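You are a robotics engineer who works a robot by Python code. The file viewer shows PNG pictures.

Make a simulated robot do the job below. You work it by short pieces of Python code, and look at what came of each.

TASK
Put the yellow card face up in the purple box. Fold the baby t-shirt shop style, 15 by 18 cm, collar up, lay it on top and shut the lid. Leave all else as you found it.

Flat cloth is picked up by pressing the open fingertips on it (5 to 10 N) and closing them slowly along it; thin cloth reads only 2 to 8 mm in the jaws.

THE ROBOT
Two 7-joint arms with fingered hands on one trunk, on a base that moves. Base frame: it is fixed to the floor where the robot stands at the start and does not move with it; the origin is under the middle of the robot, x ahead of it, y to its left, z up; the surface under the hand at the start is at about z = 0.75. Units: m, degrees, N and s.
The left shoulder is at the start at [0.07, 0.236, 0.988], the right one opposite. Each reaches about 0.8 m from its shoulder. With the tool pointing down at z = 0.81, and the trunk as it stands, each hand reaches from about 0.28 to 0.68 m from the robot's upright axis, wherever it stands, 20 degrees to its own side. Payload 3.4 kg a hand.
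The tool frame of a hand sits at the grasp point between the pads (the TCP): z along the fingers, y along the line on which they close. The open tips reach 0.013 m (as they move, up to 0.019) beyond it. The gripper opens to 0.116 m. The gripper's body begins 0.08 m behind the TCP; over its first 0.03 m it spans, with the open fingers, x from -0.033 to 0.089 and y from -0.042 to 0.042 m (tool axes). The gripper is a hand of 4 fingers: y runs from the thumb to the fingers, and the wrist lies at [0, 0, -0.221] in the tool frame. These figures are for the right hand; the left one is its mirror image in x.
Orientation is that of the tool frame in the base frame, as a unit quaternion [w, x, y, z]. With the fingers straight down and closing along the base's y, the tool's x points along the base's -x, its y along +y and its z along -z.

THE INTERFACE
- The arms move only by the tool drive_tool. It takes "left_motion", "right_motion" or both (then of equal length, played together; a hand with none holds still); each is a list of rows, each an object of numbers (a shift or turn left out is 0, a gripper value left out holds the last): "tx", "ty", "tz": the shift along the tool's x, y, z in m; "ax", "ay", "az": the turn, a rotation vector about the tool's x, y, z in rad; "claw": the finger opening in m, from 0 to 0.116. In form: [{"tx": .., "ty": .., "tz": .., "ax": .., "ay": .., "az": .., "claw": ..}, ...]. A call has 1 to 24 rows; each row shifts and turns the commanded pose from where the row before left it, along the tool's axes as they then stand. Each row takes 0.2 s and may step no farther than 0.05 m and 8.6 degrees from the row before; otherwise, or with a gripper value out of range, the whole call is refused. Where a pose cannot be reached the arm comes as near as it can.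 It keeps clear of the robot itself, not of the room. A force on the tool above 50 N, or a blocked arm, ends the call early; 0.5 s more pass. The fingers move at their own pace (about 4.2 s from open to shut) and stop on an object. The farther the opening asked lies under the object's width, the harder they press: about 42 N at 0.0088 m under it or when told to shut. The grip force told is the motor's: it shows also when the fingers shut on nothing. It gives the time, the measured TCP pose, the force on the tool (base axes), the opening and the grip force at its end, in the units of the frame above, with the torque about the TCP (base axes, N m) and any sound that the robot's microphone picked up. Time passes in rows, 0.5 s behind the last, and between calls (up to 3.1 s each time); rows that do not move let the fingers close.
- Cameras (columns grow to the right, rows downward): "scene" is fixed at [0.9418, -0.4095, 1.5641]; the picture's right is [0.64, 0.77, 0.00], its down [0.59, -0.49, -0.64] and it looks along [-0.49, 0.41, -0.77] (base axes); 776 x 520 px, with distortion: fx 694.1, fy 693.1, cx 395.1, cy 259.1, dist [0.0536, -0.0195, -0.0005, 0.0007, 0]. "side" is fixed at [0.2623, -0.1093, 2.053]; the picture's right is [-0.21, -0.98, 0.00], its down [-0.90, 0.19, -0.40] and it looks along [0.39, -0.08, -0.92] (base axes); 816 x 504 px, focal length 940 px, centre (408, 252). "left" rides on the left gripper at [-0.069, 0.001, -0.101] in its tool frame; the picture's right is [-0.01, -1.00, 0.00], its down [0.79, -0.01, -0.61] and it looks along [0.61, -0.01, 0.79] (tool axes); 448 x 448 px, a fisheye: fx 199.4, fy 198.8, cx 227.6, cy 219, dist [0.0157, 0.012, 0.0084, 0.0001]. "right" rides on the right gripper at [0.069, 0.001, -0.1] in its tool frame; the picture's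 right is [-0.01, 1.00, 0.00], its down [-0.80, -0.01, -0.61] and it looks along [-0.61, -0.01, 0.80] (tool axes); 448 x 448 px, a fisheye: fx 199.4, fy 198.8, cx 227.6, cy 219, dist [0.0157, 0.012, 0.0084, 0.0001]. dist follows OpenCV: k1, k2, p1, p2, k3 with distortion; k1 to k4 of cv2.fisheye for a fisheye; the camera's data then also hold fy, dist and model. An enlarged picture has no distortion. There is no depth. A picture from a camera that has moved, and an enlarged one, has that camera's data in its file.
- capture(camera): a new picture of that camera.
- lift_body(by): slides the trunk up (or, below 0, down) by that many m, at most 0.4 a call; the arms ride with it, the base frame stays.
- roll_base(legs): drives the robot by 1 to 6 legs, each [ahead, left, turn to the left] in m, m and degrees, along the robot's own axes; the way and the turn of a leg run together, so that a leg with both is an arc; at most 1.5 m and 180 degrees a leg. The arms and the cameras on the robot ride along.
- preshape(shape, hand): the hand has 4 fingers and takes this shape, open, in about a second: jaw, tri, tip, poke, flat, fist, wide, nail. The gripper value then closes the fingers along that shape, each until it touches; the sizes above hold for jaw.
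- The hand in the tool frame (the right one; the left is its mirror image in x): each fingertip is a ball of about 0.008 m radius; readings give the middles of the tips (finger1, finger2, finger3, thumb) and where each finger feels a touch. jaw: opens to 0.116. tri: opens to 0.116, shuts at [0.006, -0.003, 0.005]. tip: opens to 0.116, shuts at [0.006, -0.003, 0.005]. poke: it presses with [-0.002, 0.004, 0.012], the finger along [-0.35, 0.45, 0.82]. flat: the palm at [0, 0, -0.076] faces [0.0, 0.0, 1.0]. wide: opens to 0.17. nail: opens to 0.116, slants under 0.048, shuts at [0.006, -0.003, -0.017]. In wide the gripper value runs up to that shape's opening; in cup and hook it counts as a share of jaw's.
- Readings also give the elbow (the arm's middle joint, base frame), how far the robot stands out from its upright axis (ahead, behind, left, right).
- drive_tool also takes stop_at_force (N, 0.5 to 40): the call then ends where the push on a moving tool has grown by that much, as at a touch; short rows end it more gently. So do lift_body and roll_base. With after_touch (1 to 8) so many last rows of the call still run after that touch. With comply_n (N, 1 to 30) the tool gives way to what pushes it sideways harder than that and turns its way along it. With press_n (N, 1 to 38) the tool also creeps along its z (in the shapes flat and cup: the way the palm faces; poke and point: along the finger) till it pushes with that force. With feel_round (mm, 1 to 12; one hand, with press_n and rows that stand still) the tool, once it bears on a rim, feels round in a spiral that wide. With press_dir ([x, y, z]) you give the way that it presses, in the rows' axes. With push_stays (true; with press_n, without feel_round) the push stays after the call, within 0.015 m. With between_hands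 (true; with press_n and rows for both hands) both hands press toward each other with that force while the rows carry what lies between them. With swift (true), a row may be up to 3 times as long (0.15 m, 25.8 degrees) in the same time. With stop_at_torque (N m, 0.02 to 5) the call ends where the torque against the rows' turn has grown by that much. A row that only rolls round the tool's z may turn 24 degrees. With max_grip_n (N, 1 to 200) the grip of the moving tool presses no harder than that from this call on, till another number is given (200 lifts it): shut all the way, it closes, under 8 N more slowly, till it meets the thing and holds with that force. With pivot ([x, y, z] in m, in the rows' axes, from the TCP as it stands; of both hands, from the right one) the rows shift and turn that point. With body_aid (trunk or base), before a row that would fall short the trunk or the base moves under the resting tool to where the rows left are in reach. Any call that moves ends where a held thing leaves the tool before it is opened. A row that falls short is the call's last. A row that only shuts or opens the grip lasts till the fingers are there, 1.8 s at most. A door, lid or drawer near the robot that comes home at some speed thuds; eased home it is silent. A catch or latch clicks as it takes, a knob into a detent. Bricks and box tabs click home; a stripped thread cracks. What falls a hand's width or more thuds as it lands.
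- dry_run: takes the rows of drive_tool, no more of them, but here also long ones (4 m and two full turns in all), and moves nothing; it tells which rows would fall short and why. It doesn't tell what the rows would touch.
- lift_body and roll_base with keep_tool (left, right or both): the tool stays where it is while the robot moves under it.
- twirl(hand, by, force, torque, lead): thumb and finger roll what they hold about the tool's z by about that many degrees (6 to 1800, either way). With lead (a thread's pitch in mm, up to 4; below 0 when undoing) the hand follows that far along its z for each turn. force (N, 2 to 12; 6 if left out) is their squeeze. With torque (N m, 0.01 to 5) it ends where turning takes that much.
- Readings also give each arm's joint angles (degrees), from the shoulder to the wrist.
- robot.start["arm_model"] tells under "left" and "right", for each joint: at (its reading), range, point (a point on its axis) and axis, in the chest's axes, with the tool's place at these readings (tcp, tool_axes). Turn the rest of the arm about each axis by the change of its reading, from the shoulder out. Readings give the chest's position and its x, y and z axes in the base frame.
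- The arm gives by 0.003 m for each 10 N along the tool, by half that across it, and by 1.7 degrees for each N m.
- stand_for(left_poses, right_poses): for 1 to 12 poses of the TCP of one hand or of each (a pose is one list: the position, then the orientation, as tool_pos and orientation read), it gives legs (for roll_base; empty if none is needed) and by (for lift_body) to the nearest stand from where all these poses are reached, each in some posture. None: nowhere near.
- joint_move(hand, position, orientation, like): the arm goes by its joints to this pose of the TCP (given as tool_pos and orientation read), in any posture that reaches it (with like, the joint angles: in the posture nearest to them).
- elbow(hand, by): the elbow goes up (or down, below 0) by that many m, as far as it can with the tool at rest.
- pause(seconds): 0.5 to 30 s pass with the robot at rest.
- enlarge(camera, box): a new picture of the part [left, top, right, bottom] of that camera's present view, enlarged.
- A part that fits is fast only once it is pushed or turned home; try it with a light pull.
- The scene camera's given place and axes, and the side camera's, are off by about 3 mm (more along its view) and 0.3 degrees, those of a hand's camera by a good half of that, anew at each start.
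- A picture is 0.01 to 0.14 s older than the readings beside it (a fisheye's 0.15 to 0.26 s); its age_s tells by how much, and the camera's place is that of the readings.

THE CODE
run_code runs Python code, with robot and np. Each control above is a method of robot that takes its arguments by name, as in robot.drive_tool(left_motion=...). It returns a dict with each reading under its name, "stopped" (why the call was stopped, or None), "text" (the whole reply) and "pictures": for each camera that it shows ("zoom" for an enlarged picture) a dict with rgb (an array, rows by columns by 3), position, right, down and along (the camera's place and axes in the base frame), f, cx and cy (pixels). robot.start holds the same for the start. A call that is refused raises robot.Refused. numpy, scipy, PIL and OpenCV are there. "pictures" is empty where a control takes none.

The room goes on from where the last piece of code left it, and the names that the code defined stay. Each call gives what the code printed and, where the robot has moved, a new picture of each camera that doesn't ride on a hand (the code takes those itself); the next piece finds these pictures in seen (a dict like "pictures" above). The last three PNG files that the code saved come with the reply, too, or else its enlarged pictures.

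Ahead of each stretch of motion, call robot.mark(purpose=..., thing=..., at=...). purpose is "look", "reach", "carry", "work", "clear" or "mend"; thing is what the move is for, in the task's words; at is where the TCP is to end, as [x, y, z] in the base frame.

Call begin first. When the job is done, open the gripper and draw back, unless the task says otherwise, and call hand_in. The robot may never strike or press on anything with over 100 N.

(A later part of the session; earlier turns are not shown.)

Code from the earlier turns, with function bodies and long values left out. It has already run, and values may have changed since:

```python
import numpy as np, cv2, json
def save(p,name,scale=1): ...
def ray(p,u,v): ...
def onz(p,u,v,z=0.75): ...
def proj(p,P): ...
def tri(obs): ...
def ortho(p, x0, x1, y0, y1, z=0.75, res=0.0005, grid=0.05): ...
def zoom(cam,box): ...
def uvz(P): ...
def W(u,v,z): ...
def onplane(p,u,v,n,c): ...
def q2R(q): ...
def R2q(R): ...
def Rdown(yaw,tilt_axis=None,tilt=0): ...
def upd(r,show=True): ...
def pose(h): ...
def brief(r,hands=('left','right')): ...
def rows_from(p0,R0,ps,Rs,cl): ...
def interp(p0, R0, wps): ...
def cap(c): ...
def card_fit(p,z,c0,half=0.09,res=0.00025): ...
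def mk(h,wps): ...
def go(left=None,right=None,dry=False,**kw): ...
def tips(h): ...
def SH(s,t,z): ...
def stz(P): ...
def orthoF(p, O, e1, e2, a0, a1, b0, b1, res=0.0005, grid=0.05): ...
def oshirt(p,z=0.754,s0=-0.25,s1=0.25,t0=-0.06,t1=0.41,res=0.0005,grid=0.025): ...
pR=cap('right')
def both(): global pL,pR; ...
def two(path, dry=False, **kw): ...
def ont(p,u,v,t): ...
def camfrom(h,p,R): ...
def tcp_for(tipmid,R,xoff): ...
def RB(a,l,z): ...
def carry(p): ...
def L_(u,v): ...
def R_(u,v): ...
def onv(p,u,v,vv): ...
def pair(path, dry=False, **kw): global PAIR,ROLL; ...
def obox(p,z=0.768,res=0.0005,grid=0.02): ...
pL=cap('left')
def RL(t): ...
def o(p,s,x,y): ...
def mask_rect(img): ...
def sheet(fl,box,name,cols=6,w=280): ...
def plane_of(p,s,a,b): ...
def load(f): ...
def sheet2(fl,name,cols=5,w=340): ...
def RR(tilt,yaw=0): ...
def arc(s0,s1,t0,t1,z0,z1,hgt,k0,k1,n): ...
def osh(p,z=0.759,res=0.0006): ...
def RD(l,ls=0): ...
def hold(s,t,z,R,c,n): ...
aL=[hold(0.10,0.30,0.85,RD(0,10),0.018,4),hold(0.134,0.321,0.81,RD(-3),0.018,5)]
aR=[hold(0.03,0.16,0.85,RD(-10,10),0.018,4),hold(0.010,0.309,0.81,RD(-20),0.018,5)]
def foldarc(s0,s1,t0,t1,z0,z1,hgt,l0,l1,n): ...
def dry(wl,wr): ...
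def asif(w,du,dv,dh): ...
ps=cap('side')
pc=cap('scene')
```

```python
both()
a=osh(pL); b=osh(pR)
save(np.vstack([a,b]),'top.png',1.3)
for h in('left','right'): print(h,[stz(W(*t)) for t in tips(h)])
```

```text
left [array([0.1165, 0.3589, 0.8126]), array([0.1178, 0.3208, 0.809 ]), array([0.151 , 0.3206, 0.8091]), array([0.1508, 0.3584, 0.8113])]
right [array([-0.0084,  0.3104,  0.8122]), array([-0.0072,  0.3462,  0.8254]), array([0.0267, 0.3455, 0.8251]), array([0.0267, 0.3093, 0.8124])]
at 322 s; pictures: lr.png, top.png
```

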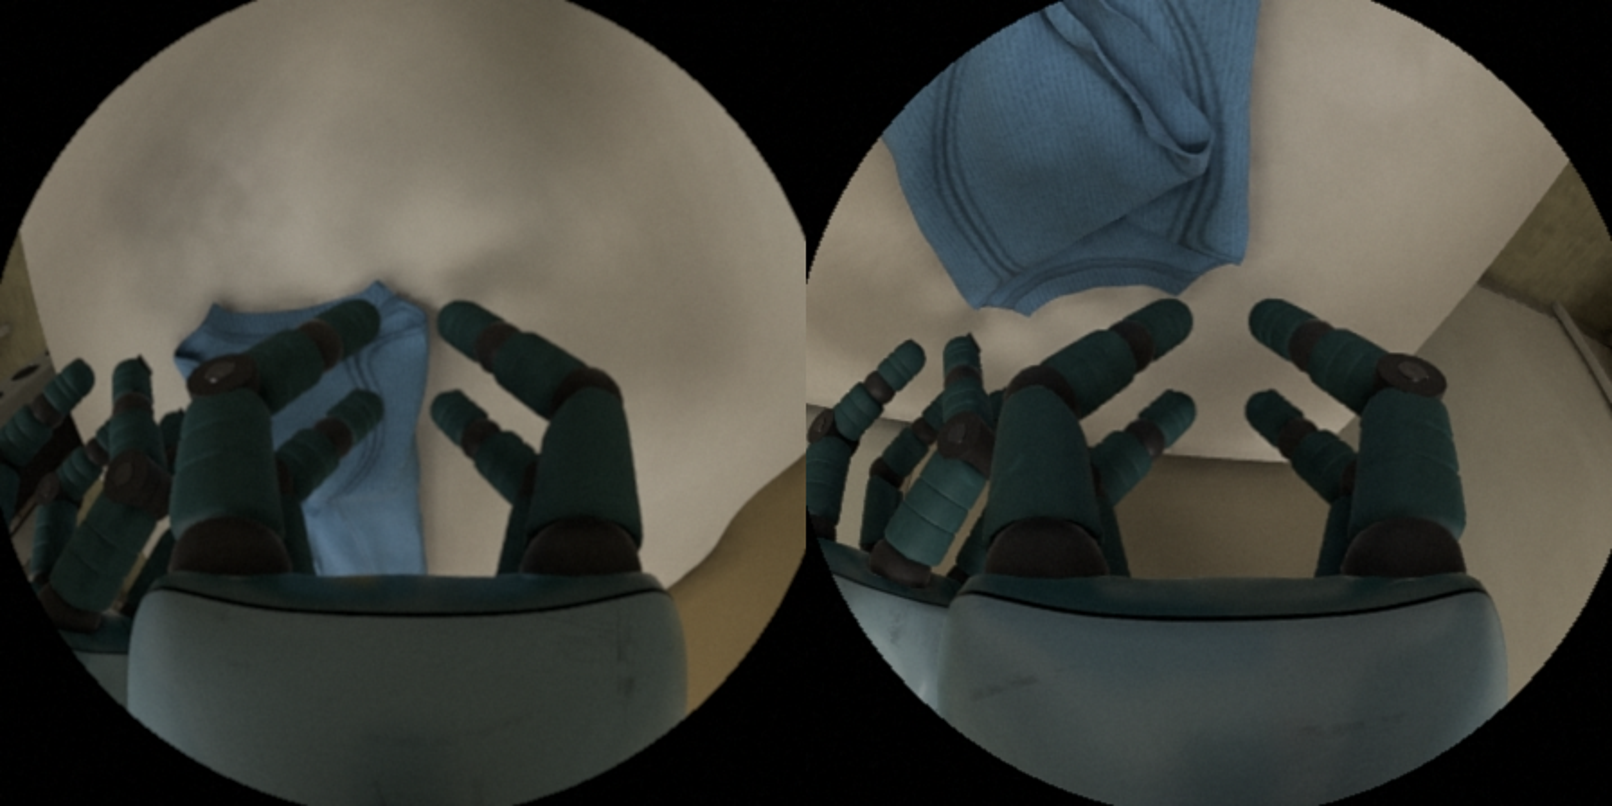

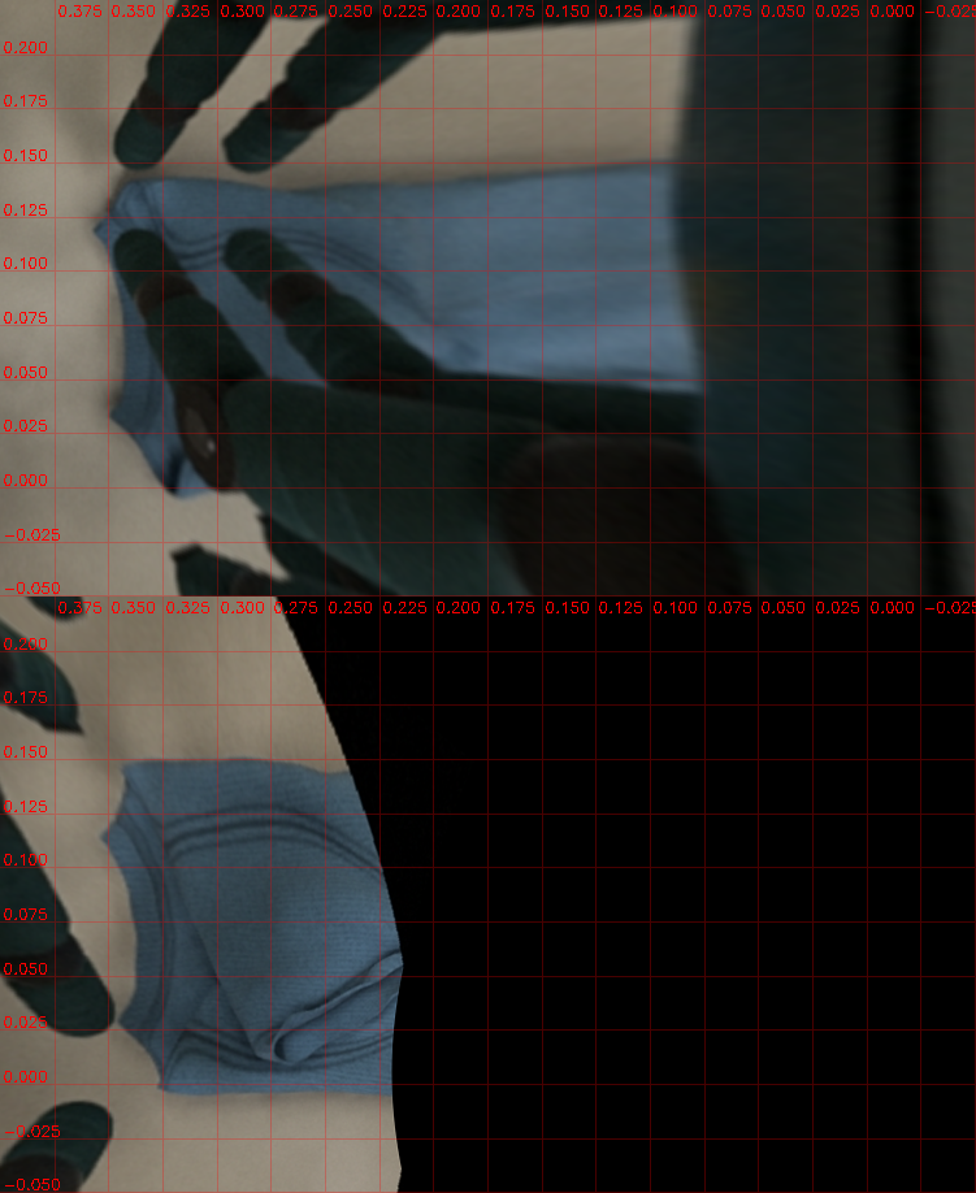

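```python
for l in(-3,-8,-12,-16):
    wl=[hold(0.134,0.322,0.772,RD(l),0.018,3),hold(0.134,0.322,0.757,RD(l),0.018,1)]
    wr=[hold(0.010,0.309,0.772,RD(-20),0.018,3),hold(0.010,0.309,0.757,RD(-20),0.018,1)]
    print(l,dry(wl,wr))
```

```text
-3 every row is in reach
-8 every row is in reach
-12 every row is in reach
-16 every row is in reach
at 322 s; pictures: scene, side
```

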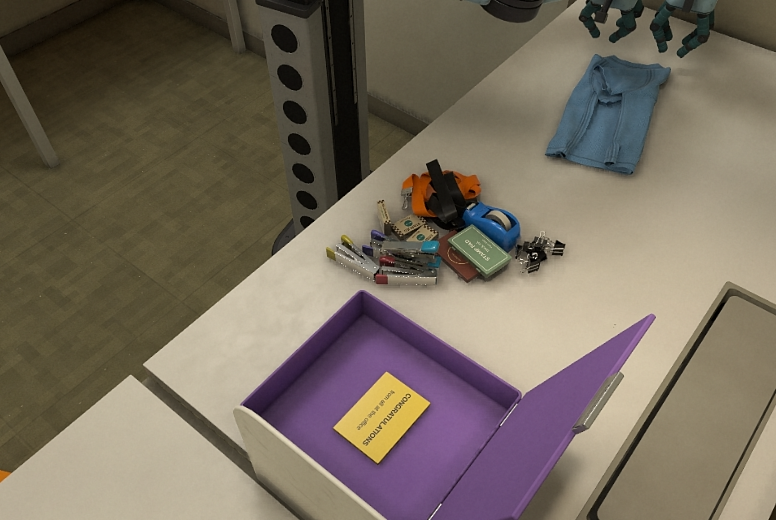

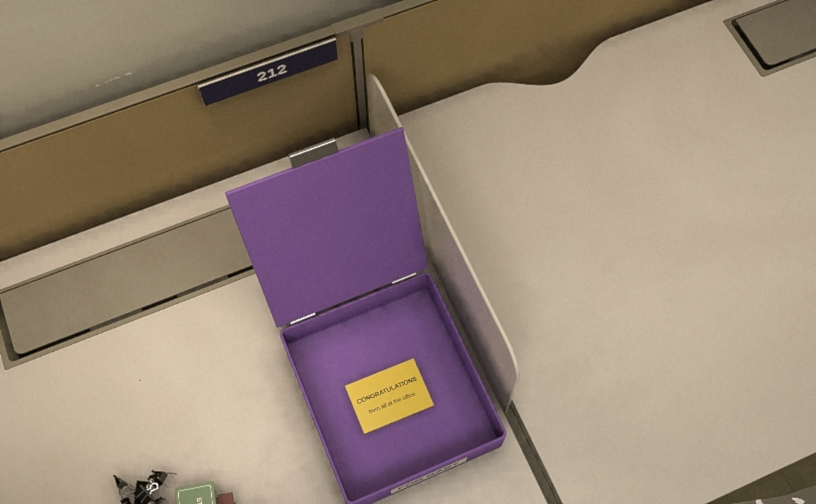

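```python
wl=[hold(0.134,0.321,0.773,RD(-12),0.018,3)]
wr=[hold(0.009,0.307,0.773,RD(-20),0.018,3)]
robot.mark(purpose='reach',thing='baby t-shirt (shoulder corners)',at=[float(x) for x in hold(0.009,0.309,0.76,RD(-20),0,1)[0]])
r=go(left=wl,right=wr)
r=brief(robot.drive_tool(left_motion=[{}]*3,right_motion=[{}]*3,press_n=4)); CMD={}
for h in('left','right'): print(h,[stz(W(*t)) for t in tips(h)])
```

```text
t 324.5 stopped None | clock: 324.5
  left p [0.3938, 0.7266, 0.7812] uvz [0.5308 0.6335 0.7812] F [0.2, 0.5, -0.1] w 0.0176 g 0.0 q [78.9, 35.7, -98.6, 78.7, -104.7, 82.2, 46.5] elb [0.2791 0.7198 1.089 ]
  right p [0.2851, 0.6632, 0.7856] uvz [0.4116 0.593  0.7856] F [0.3, 1.1, 0.6] w 0.0187 g 0.0 q [72.7, -14.7, -97.9, 60.7, -98.3, 59.7, 76.1] elb [0.3951 0.2217 1.059 ]
   left joints allow a turn about the tool's z of: [220.0, -130.0]
   right joints allow a turn about the tool's z of: [100.0, -240.0]
t 325.7 stopped None | clock: 325.7
  left p [0.3937, 0.7276, 0.7776] uvz [0.5309 0.6345 0.7776] F [0.2, 0.7, 0.3] w 0.0176 g 0.0 q [78.5, 35.6, -98.7, 78.2, -104.8, 81.8, 46.3] elb [0.2791 0.7198 1.088 ]
  right p [0.2847, 0.6645, 0.7822] uvz [0.4115 0.5944 0.7822] F [0.3, 1.4, 1.2] w 0.0187 g 0.1 q [72.3, -15.2, -98.1, 59.8, -98.4, 59.4, 75.6] elb [0.3934 0.2231 1.058 ]
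   left joints allow a turn about the tool's z of: [220.0, -130.0]
   right joints allow a turn about the tool's z of: [100.0, -240.0]
left [array([0.1167, 0.3583, 0.7781]), array([0.118 , 0.3211, 0.7687]), array([0.1512, 0.3209, 0.7688]), array([0.151 , 0.3579, 0.7768])]
right [array([-0.0086,  0.3088,  0.7721]), array([-0.0074,  0.3446,  0.7854]), array([0.0265, 0.344 , 0.7851]), array([0.0265, 0.3077, 0.7725])]
at 326 s; pictures: scene, side
```

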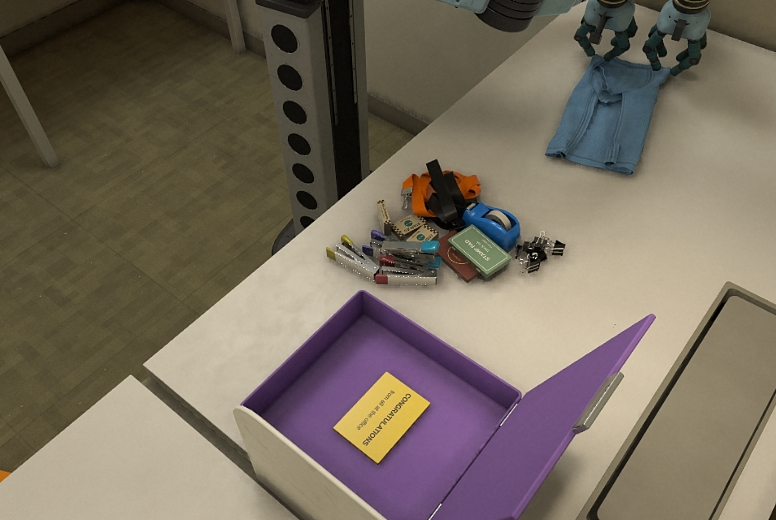

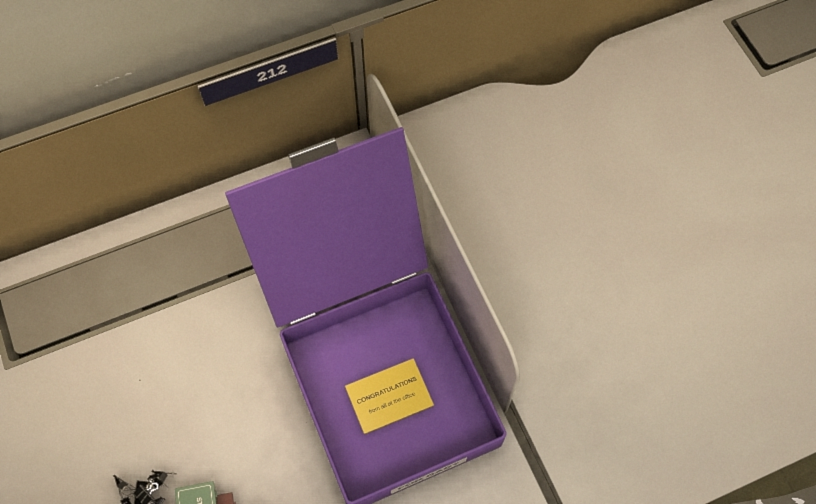

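```python
both()
```

```text
at 326 s; pictures: lr.png
```

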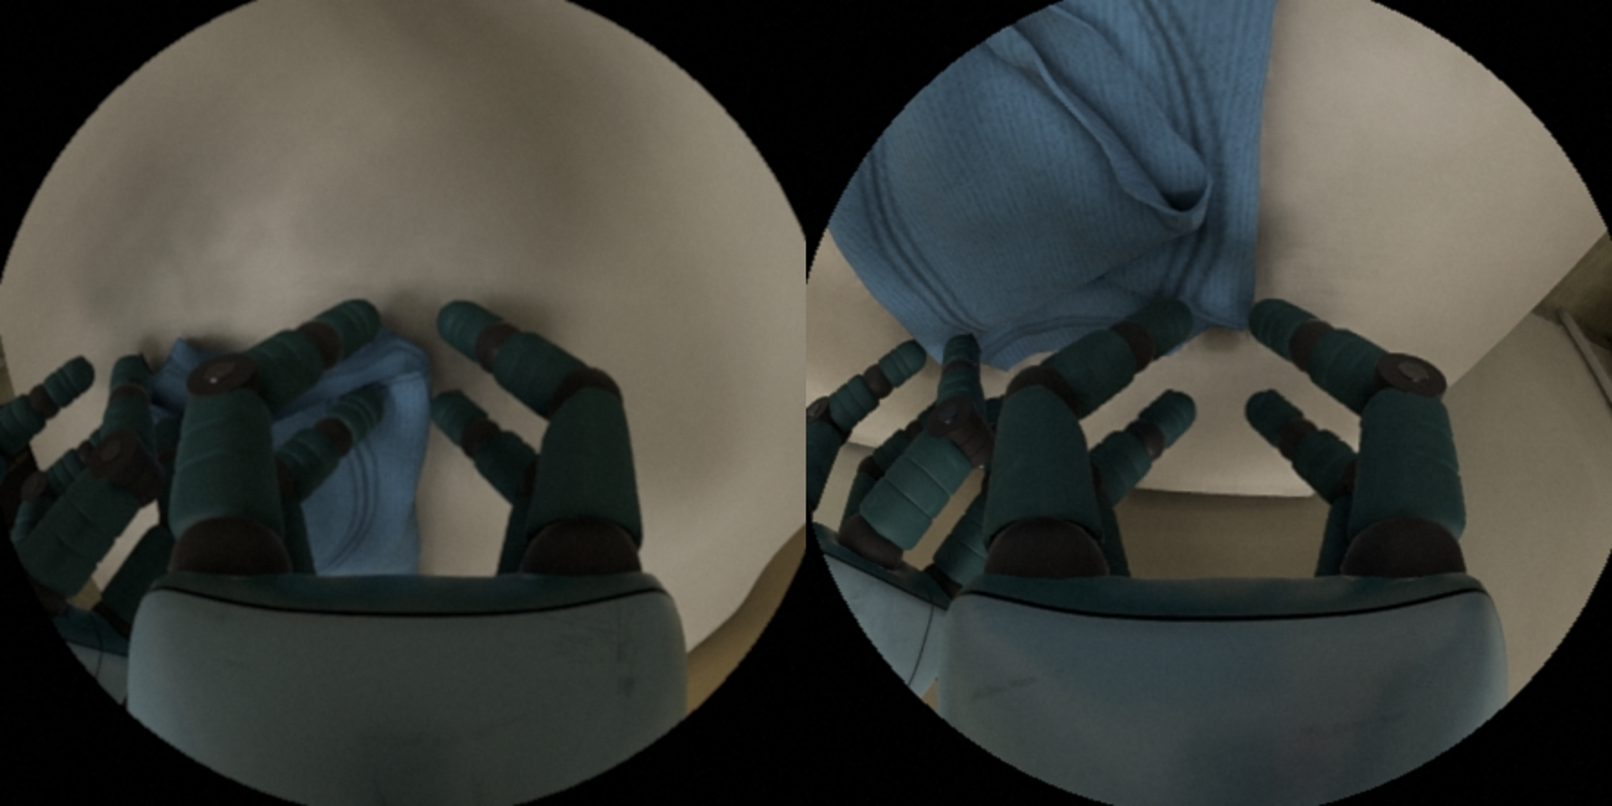

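```python
wl=[hold(0.134,0.321,0.7555,RD(-12),0.018,3)]
wr=[hold(0.009,0.309,0.7545,RD(-20),0.018,3)]
r=go(left=wl,right=wr,stop_at_force=5)
for h in('left','right'): print(h,[stz(W(*t)) for t in tips(h)])
```

```text
t 327.1 stopped stopped in row 3 (left hand): the force on the tool changed by as much as was asked; the commanded pose now lies on the row's line, as far along as the tool got | clock: 327.1
  left p [0.3935, 0.7272, 0.7705] uvz [0.5306 0.6341 0.7705] F [0.8, 0.3, 1.4] w 0.018 g 0.0 q [77.8, 35.4, -99.0, 77.9, -105.5, 80.9, 46.6] elb [0.2799 0.7186 1.0839]
  right p [0.2847, 0.6646, 0.7725] uvz [0.4115 0.5945 0.7725] F [-0.4, 0.1, 3.3] w 0.0184 g 0.0 q [71.2, -15.9, -98.7, 58.2, -98.8, 58.6, 74.9] elb [0.3898 0.2258 1.053 ]
   left joints allow a turn about the tool's z of: [220.0, -130.0]
   right joints allow a turn about the tool's z of: [100.0, -240.0]
   stopped in row 3 (left hand): the force on the tool changed by as much as was asked; the commanded pose now lies on the row's line, as far along as the tool got
left [array([0.1163, 0.3579, 0.7709]), array([0.1172, 0.3204, 0.762 ]), array([0.1509, 0.3206, 0.7619]), array([0.1506, 0.3577, 0.7698])]
right [array([-0.0085,  0.3089,  0.7624]), array([-0.0074,  0.3447,  0.7756]), array([0.0265, 0.3441, 0.7754]), array([0.0253, 0.3091, 0.7613])]
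at 327 s; pictures: scene, side
```

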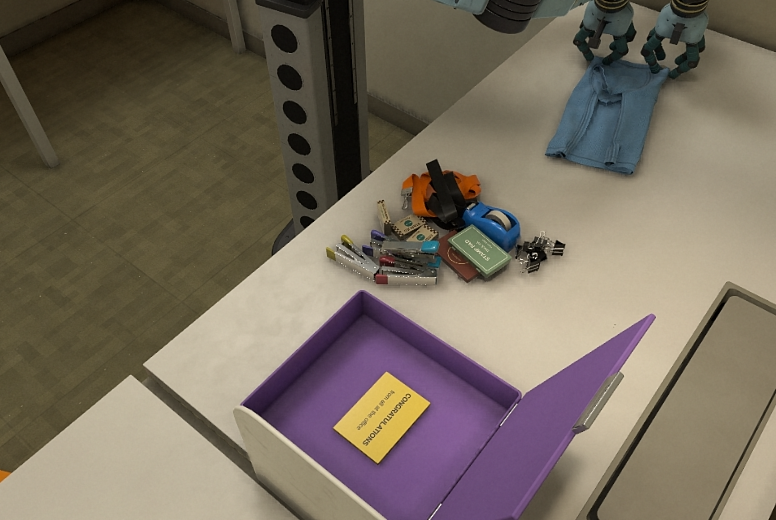

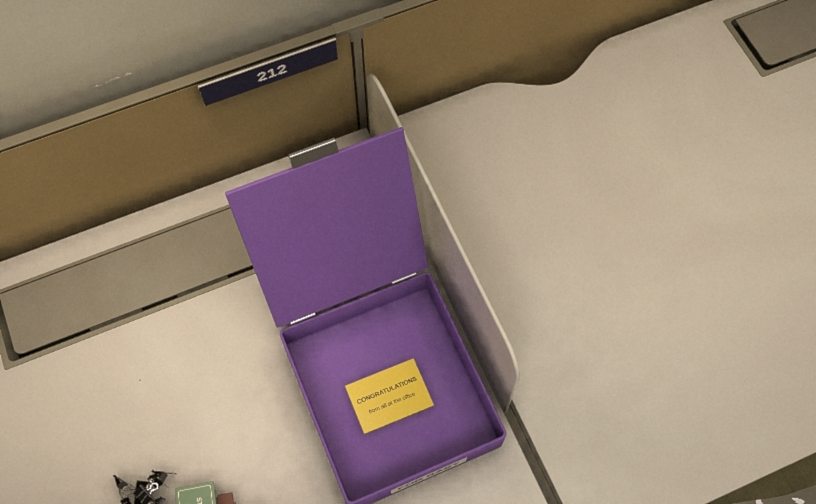

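```python
robot.mark(purpose='work',thing='baby t-shirt (pinch the shoulder corners)',at=[float(x) for x in pose('right')[0]])
rows=[{'claw':0.018}]*3+[{'claw':c} for c in(0.014,0.010,0.006,0.0,0.0,0.0)]
r=brief(robot.drive_tool(left_motion=rows,right_motion=rows,press_n=5,max_grip_n=16)); CMD={}
for h in('left','right'): print(h,[stz(W(*t)) for t in tips(h)])
```

```text
t 330.6 stopped None | clock: 330.6
  left p [0.3931, 0.7273, 0.7687] uvz [0.5302 0.6343 0.7687] F [-0.7, -0.2, 4.0] w 0.0 g 15.7 q [77.5, 35.3, -99.0, 77.5, -105.6, 80.6, 46.4] elb [0.2797 0.7176 1.083 ]
  right p [0.2844, 0.6652, 0.7707] uvz [0.4113 0.5951 0.7707] F [1.4, 0.5, 4.7] w 0.0086 g 16.2 q [71.0, -16.2, -98.8, 57.4, -98.7, 58.4, 74.5] elb [0.3891 0.227  1.052 ]
   left joints allow a turn about the tool's z of: [220.0, -130.0]
   right joints allow a turn about the tool's z of: [100.0, -240.0]
left [array([0.1275, 0.3589, 0.7681]), array([0.1235, 0.3208, 0.7618]), array([0.1406, 0.3207, 0.761 ]), array([0.1372, 0.3587, 0.7679])]
right [array([0.0004, 0.3093, 0.7613]), array([0.0025, 0.344 , 0.7747]), array([0.0137, 0.3443, 0.7756]), array([0.0182, 0.309 , 0.762 ])]
at 331 s; pictures: scene, side
```

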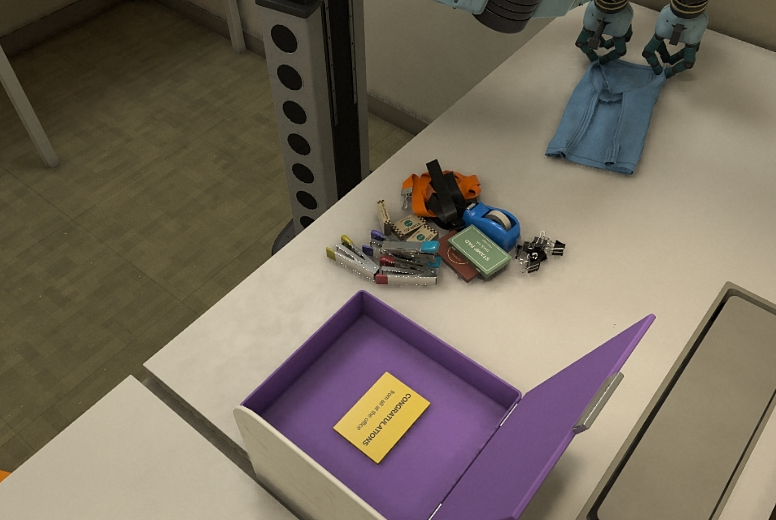

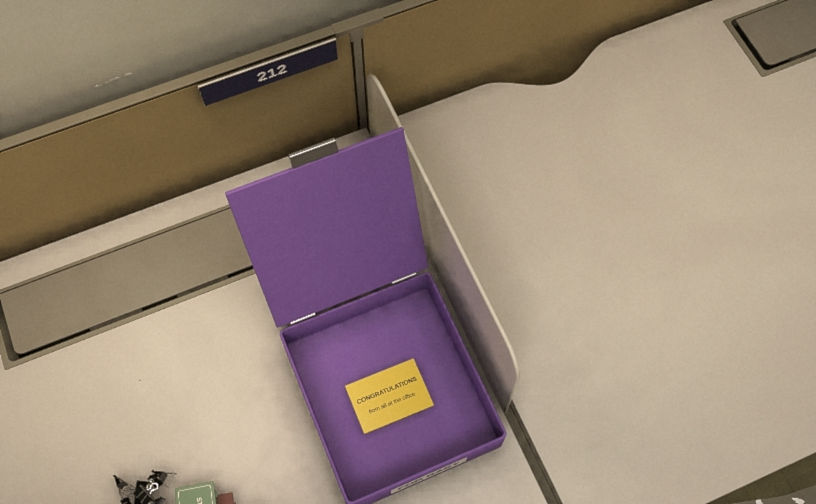

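```python
both()
```

```text
at 331 s; pictures: lr.png
```

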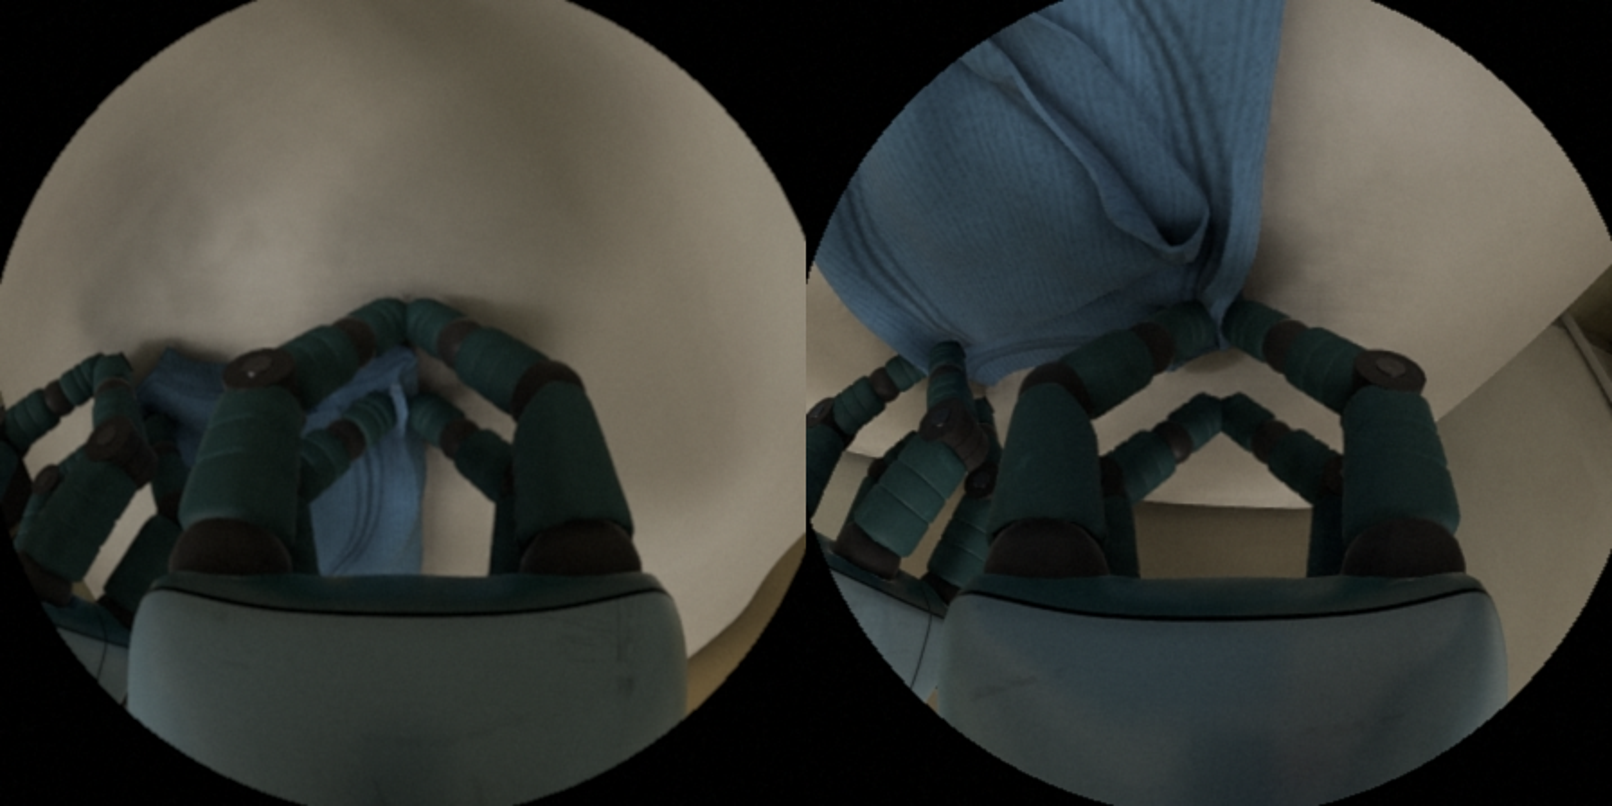

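```python
def foldarc2(s0,s1,t0,t1,z0,z1,hgt,l0,l1,n,ls1=0):
    w=[]
    for k in range(1,n+1):
        f=k/n; a=np.pi*f
        w.append(hold(s0+(s1-s0)*f,t0+(t1-t0)*(1-np.cos(a))/2,z0+(z1-z0)*f+hgt*np.sin(a),RD(l0+(l1-l0)*f,ls1*f),0,1))
    return w
CMD={}
for l1,ls1,r1,rs1 in[(0,0,-40,0),(-10,10,-40,0),(-15,15,-45,15),(-20,20,-45,20),(-25,20,-50,20),(-30,25,-50,25)]:
    wl=foldarc2(0.134,0.138,0.321,0.032,0.762,0.79,0.11,-12,l1,12,ls1)
    wr=foldarc2(0.009,0.012,0.309,0.020,0.762,0.79,0.11,-20,r1,12,rs1)
    print(l1,ls1,r1,rs1,dry(wl,wr)[:400])
```

```text
0 0 -40 0 every row is in reach
-10 10 -40 0 every row is in reach
-15 15 -45 15 every row is in reach
-20 20 -45 20 every row is in reach
-25 20 -50 20 left hand would fall short: row 12 (row 12: the arm would meet the robot's body; short by 0.014 m and 1.0 degrees; the last pose is in reach with the trunk moved by -0.1 m; with body_aid the robot looks for a place from which the rows are in reach)
-30 25 -50 25 left hand would fall short: row 11, 12 (row 11: joint 2 at its end (1 is at the shoulder); short by 0.008 m and 1.0 degrees; the last pose is in reach with the trunk moved by -0.1 m; with body_aid the robot looks for a place from which the rows are in reach)
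at 331 s; pictures: scene, side
```

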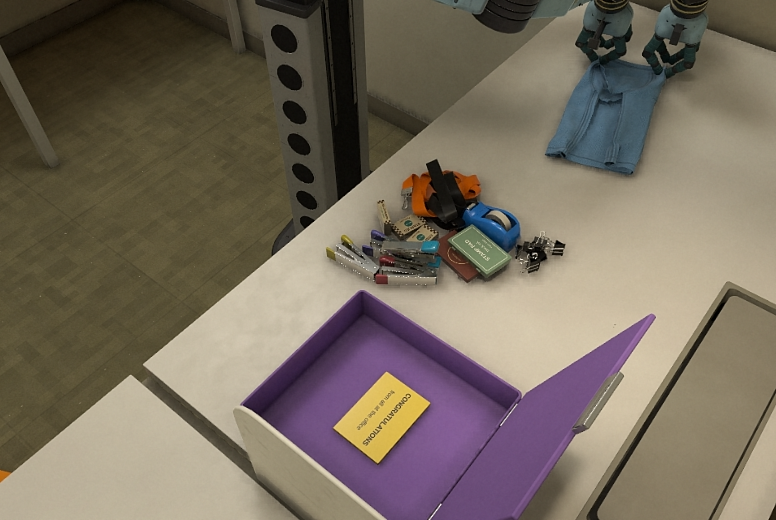

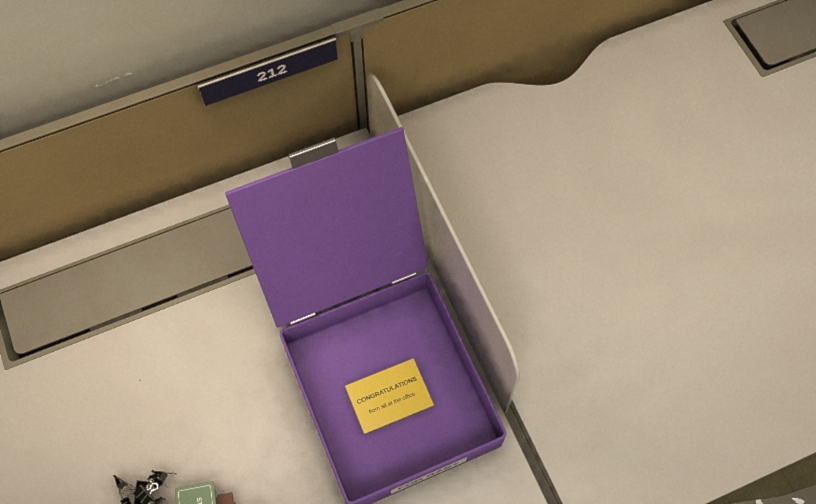

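```python
wl=foldarc2(0.134,0.138,0.321,0.034,0.762,0.792,0.11,-12,-15,12,15)
wr=foldarc2(0.009,0.012,0.309,0.022,0.762,0.792,0.11,-20,-38,12,15)
print(dry(wl,wr))
robot.mark(purpose='work',thing='baby t-shirt (fold the top half over)',at=[float(x) for x in wr[-1][0]])
r=go(left=wl[:3],right=wr[:3])
```

```text
every row is in reach
t 331.8 stopped None | clock: 331.8
  left p [0.4105, 0.6897, 0.8547] uvz [0.5398 0.594  0.8547] F [0.2, 0.1, -0.9] w 0.0 g 15.9 q [85.3, 34.5, -95.3, 86.9, -104.3, 89.9, 54.2] elb [0.2875 0.7161 1.117 ]
  right p [0.3013, 0.6252, 0.8577] uvz [0.4199 0.5526 0.8577] F [0.3, 1.6, 0.9] w 0.0083 g 16.3 q [80.3, 1.4, -94.4, 86.4, -101.4, 59.4, 85.3] elb [0.4353 0.1533 1.091 ]
   left joints allow a turn about the tool's z of: [220.0, -120.0]
   right joints allow a turn about the tool's z of: [90.0, -250.0]
at 332 s; pictures: scene, side
```

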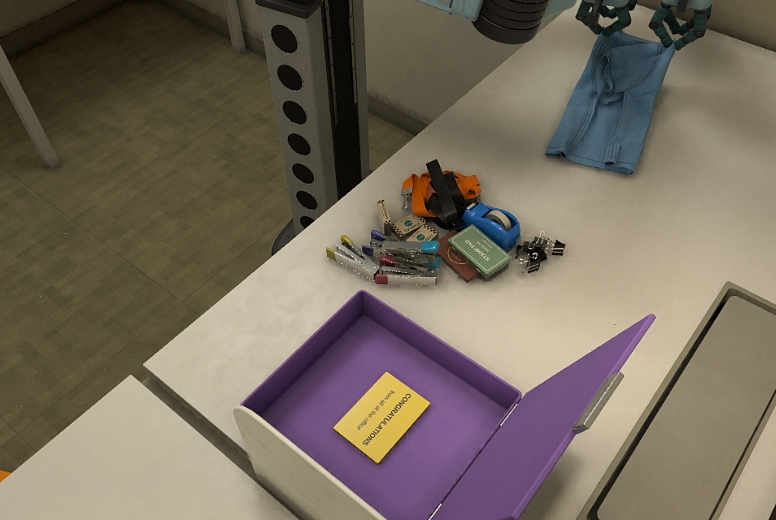

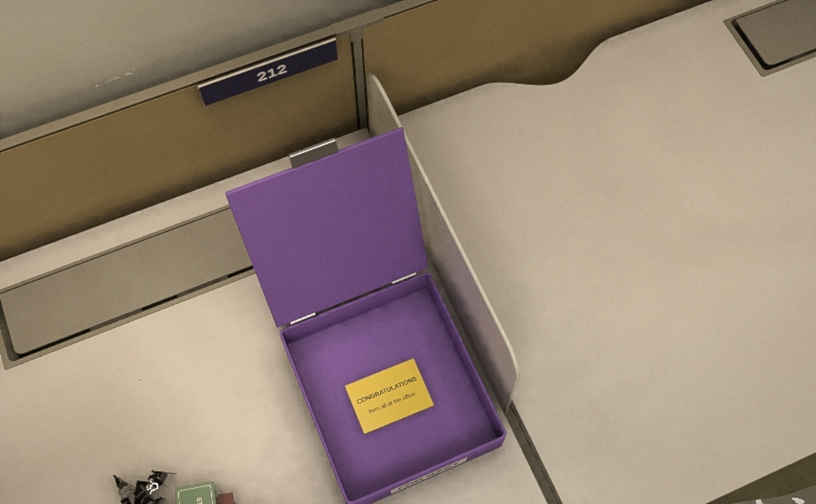

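```python
both(); z=zoom('scene',[520,0,740,190]); save(z,'z.png')
```

```text
at 332 s; pictures: lr.png, z.png
```

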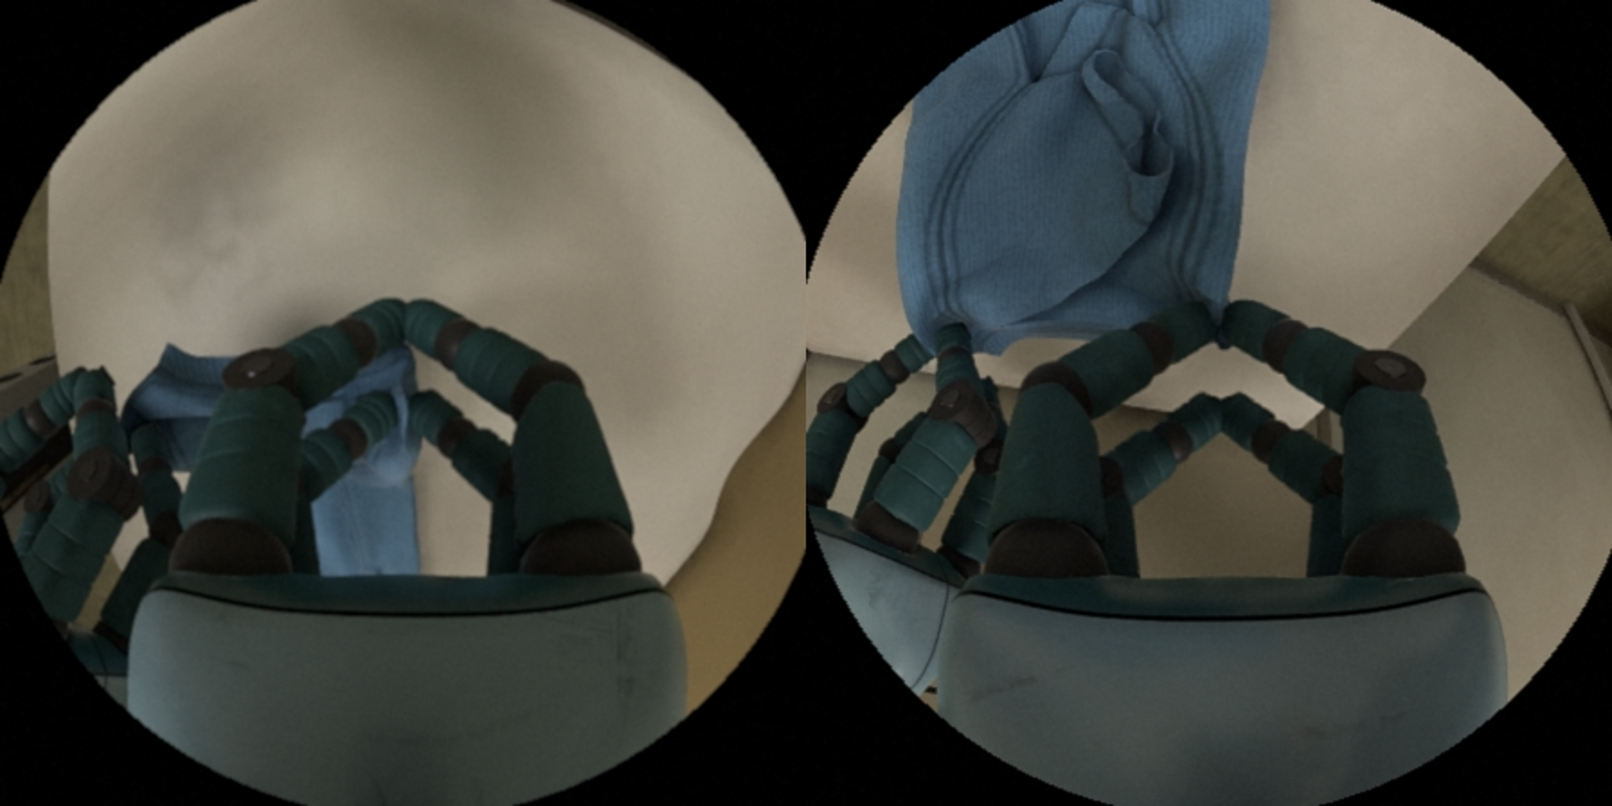

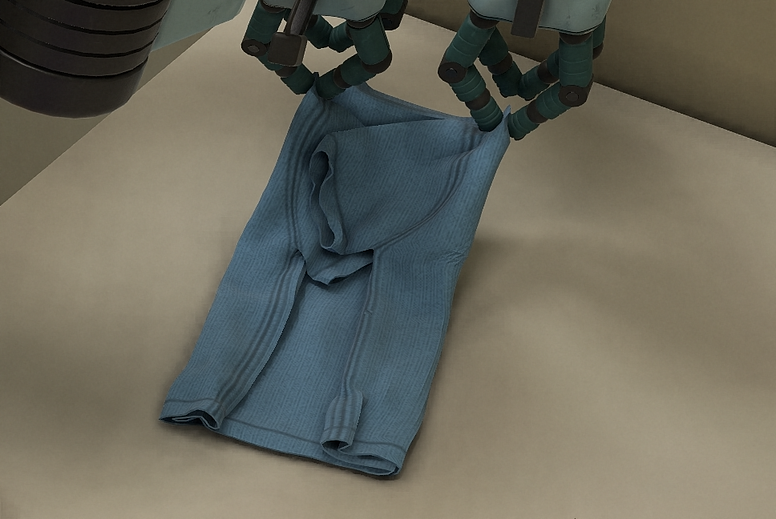

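```python
r=go(left=wl[3:],right=wr[3:])
for h in('left','right'): print(h,[stz(W(*t)) for t in tips(h)])
```

```text
t 335.4 stopped None | clock: 335.4
  left p [0.5097, 0.4649, 0.7997] uvz [0.5922 0.3539 0.7997] F [0.7, 0.7, -0.6] w 0.0 g 16.0 q [78.3, -12.8, -100.8, 50.3, -113.6, 84.5, 70.4] elb [0.3455 0.5042 1.081 ]
  right p [0.4011, 0.396, 0.8034] uvz [0.472  0.3081 0.8034] F [0.1, 0.4, 1.7] w 0.0083 g 15.4 q [67.7, 59.5, -98.2, 120.5, -106.2, 32.5, 54.6] elb [ 0.3676 -0.1095  1.073 ]
   left joints allow a turn about the tool's z of: [240.0, -110.0]
   right joints allow a turn about the tool's z of: [120.0, -260.0]
left [array([0.1298, 0.0718, 0.7985]), array([0.1283, 0.0348, 0.7885]), array([0.1453, 0.0339, 0.7922]), array([0.1393, 0.0716, 0.8008])]
right [array([0.0041, 0.0197, 0.7876]), array([-0.0002,  0.0482,  0.8112]), array([0.0104, 0.0483, 0.815 ]), array([0.0211, 0.0194, 0.7926])]
at 335 s; pictures: scene, side
```

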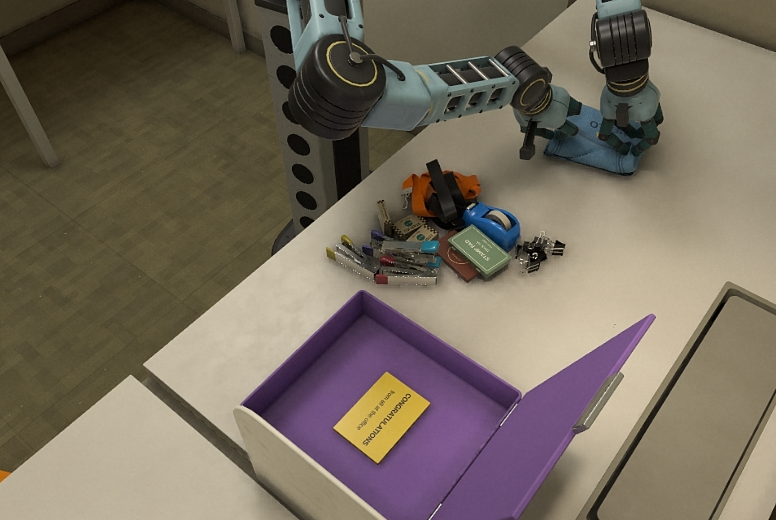

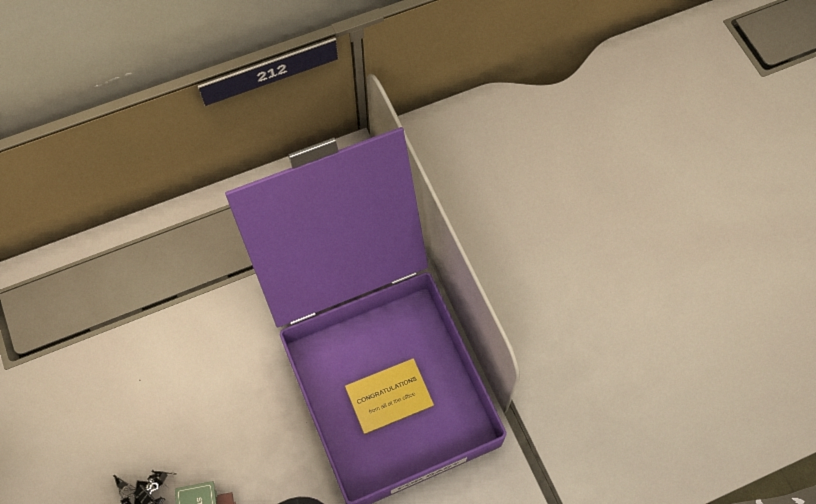

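```python
both(); z=zoom('scene',[500,40,720,220]); save(z,'z.png')
save(np.vstack([osh(pL,0.766),osh(pR,0.766)]),'top.png',1.3)
```

```text
at 336 s; pictures: lr.png, z.png, top.png
```

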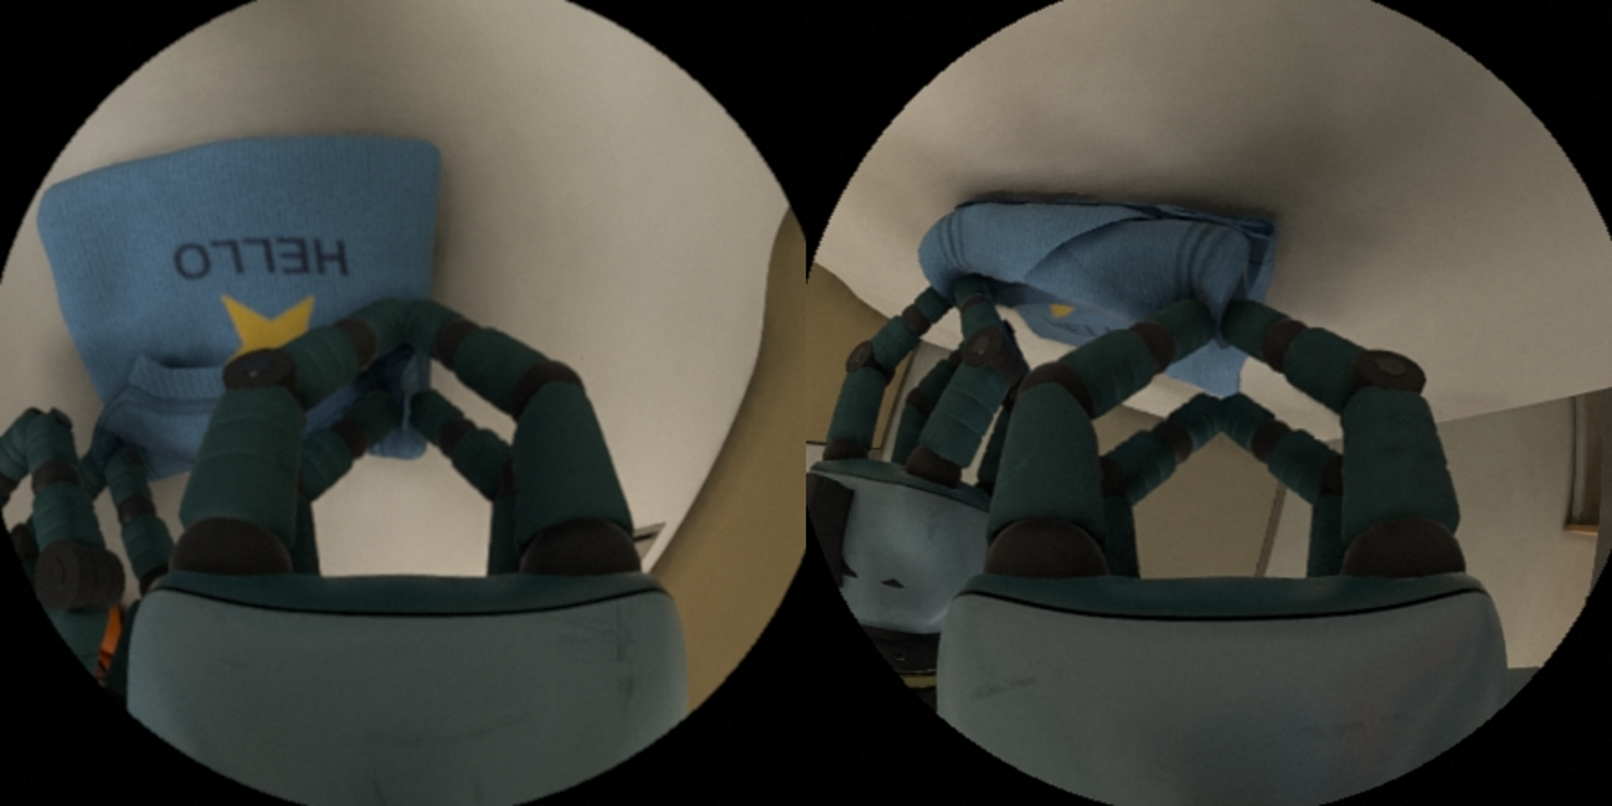

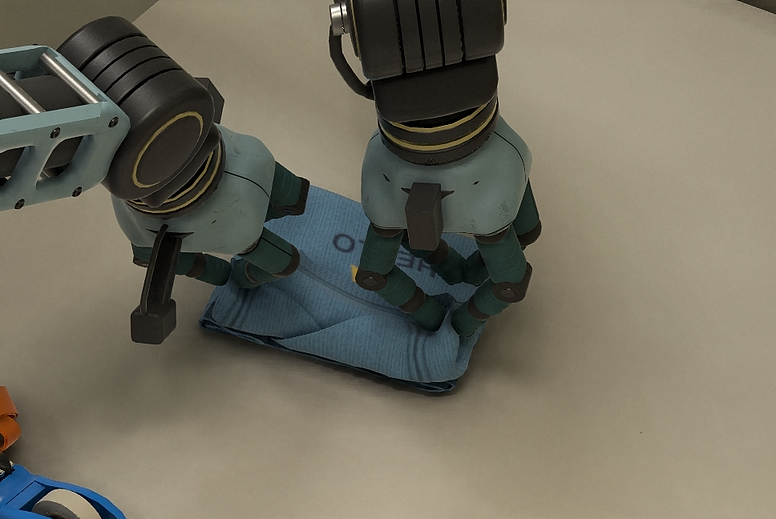

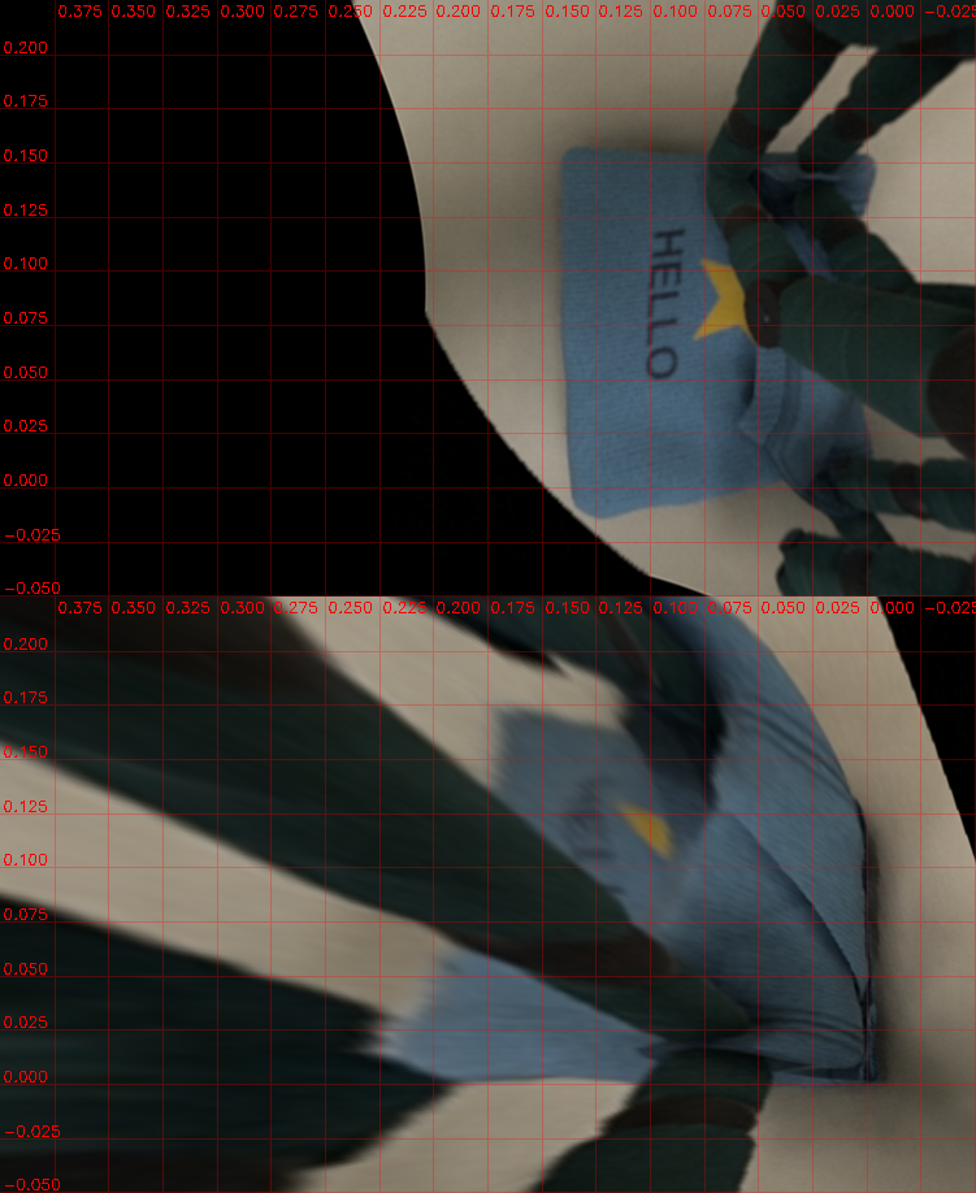

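```python
def pair(t,z,ll=-15,lr=-38,lsl=15,lsr=15,n=1,c=0,sl=0.138,sr=0.012):
    return hold(sl,t+0.006,z,RD(ll,lsl),c,n),hold(sr,t-0.006,z,RD(lr,lsr),c,n)
pts=[(0.05,0.822),(0.085,0.848),(0.125,0.866),(0.17,0.873),(0.205,0.870),(0.222,0.864),(0.205,0.866),(0.175,0.864),(0.148,0.852),(0.125,0.833),(0.110,0.810),(0.102,0.790)]
ww=[pair(t,z) for t,z in pts]; wl=[w[0] for w in ww]; wr=[w[1] for w in ww]
CMD={}
d=dry(wl,wr); print(d)
if d.startswith('every'):
    robot.mark(purpose='mend',thing='baby t-shirt (set the fold for 18 cm)',at=[float(x) for x in wr[-1][0]])
    r=go(left=wl,right=wr)
```

```text
every row is in reach
t 339.4 stopped None | clock: 339.4
  left p [0.48, 0.532, 0.7999] uvz [0.5764 0.4256 0.7999] F [0.7, 0.4, 0.3] w 0.0 g 15.8 q [79.9, 4.3, -101.0, 70.8, -115.4, 85.0, 73.7] elb [0.3448 0.586  1.086 ]
  right p [0.3694, 0.4683, 0.8053] uvz [0.4553 0.3853 0.8053] F [-0.1, 1.1, 1.9] w 0.0083 g 15.9 q [67.9, 44.2, -98.0, 117.3, -121.3, 37.1, 75.1] elb [ 0.4052 -0.0498  1.054 ]
   left joints allow a turn about the tool's z of: [240.0, -120.0]
   right joints allow a turn about the tool's z of: [150.0, -320.0]
at 339 s; pictures: scene, side
```

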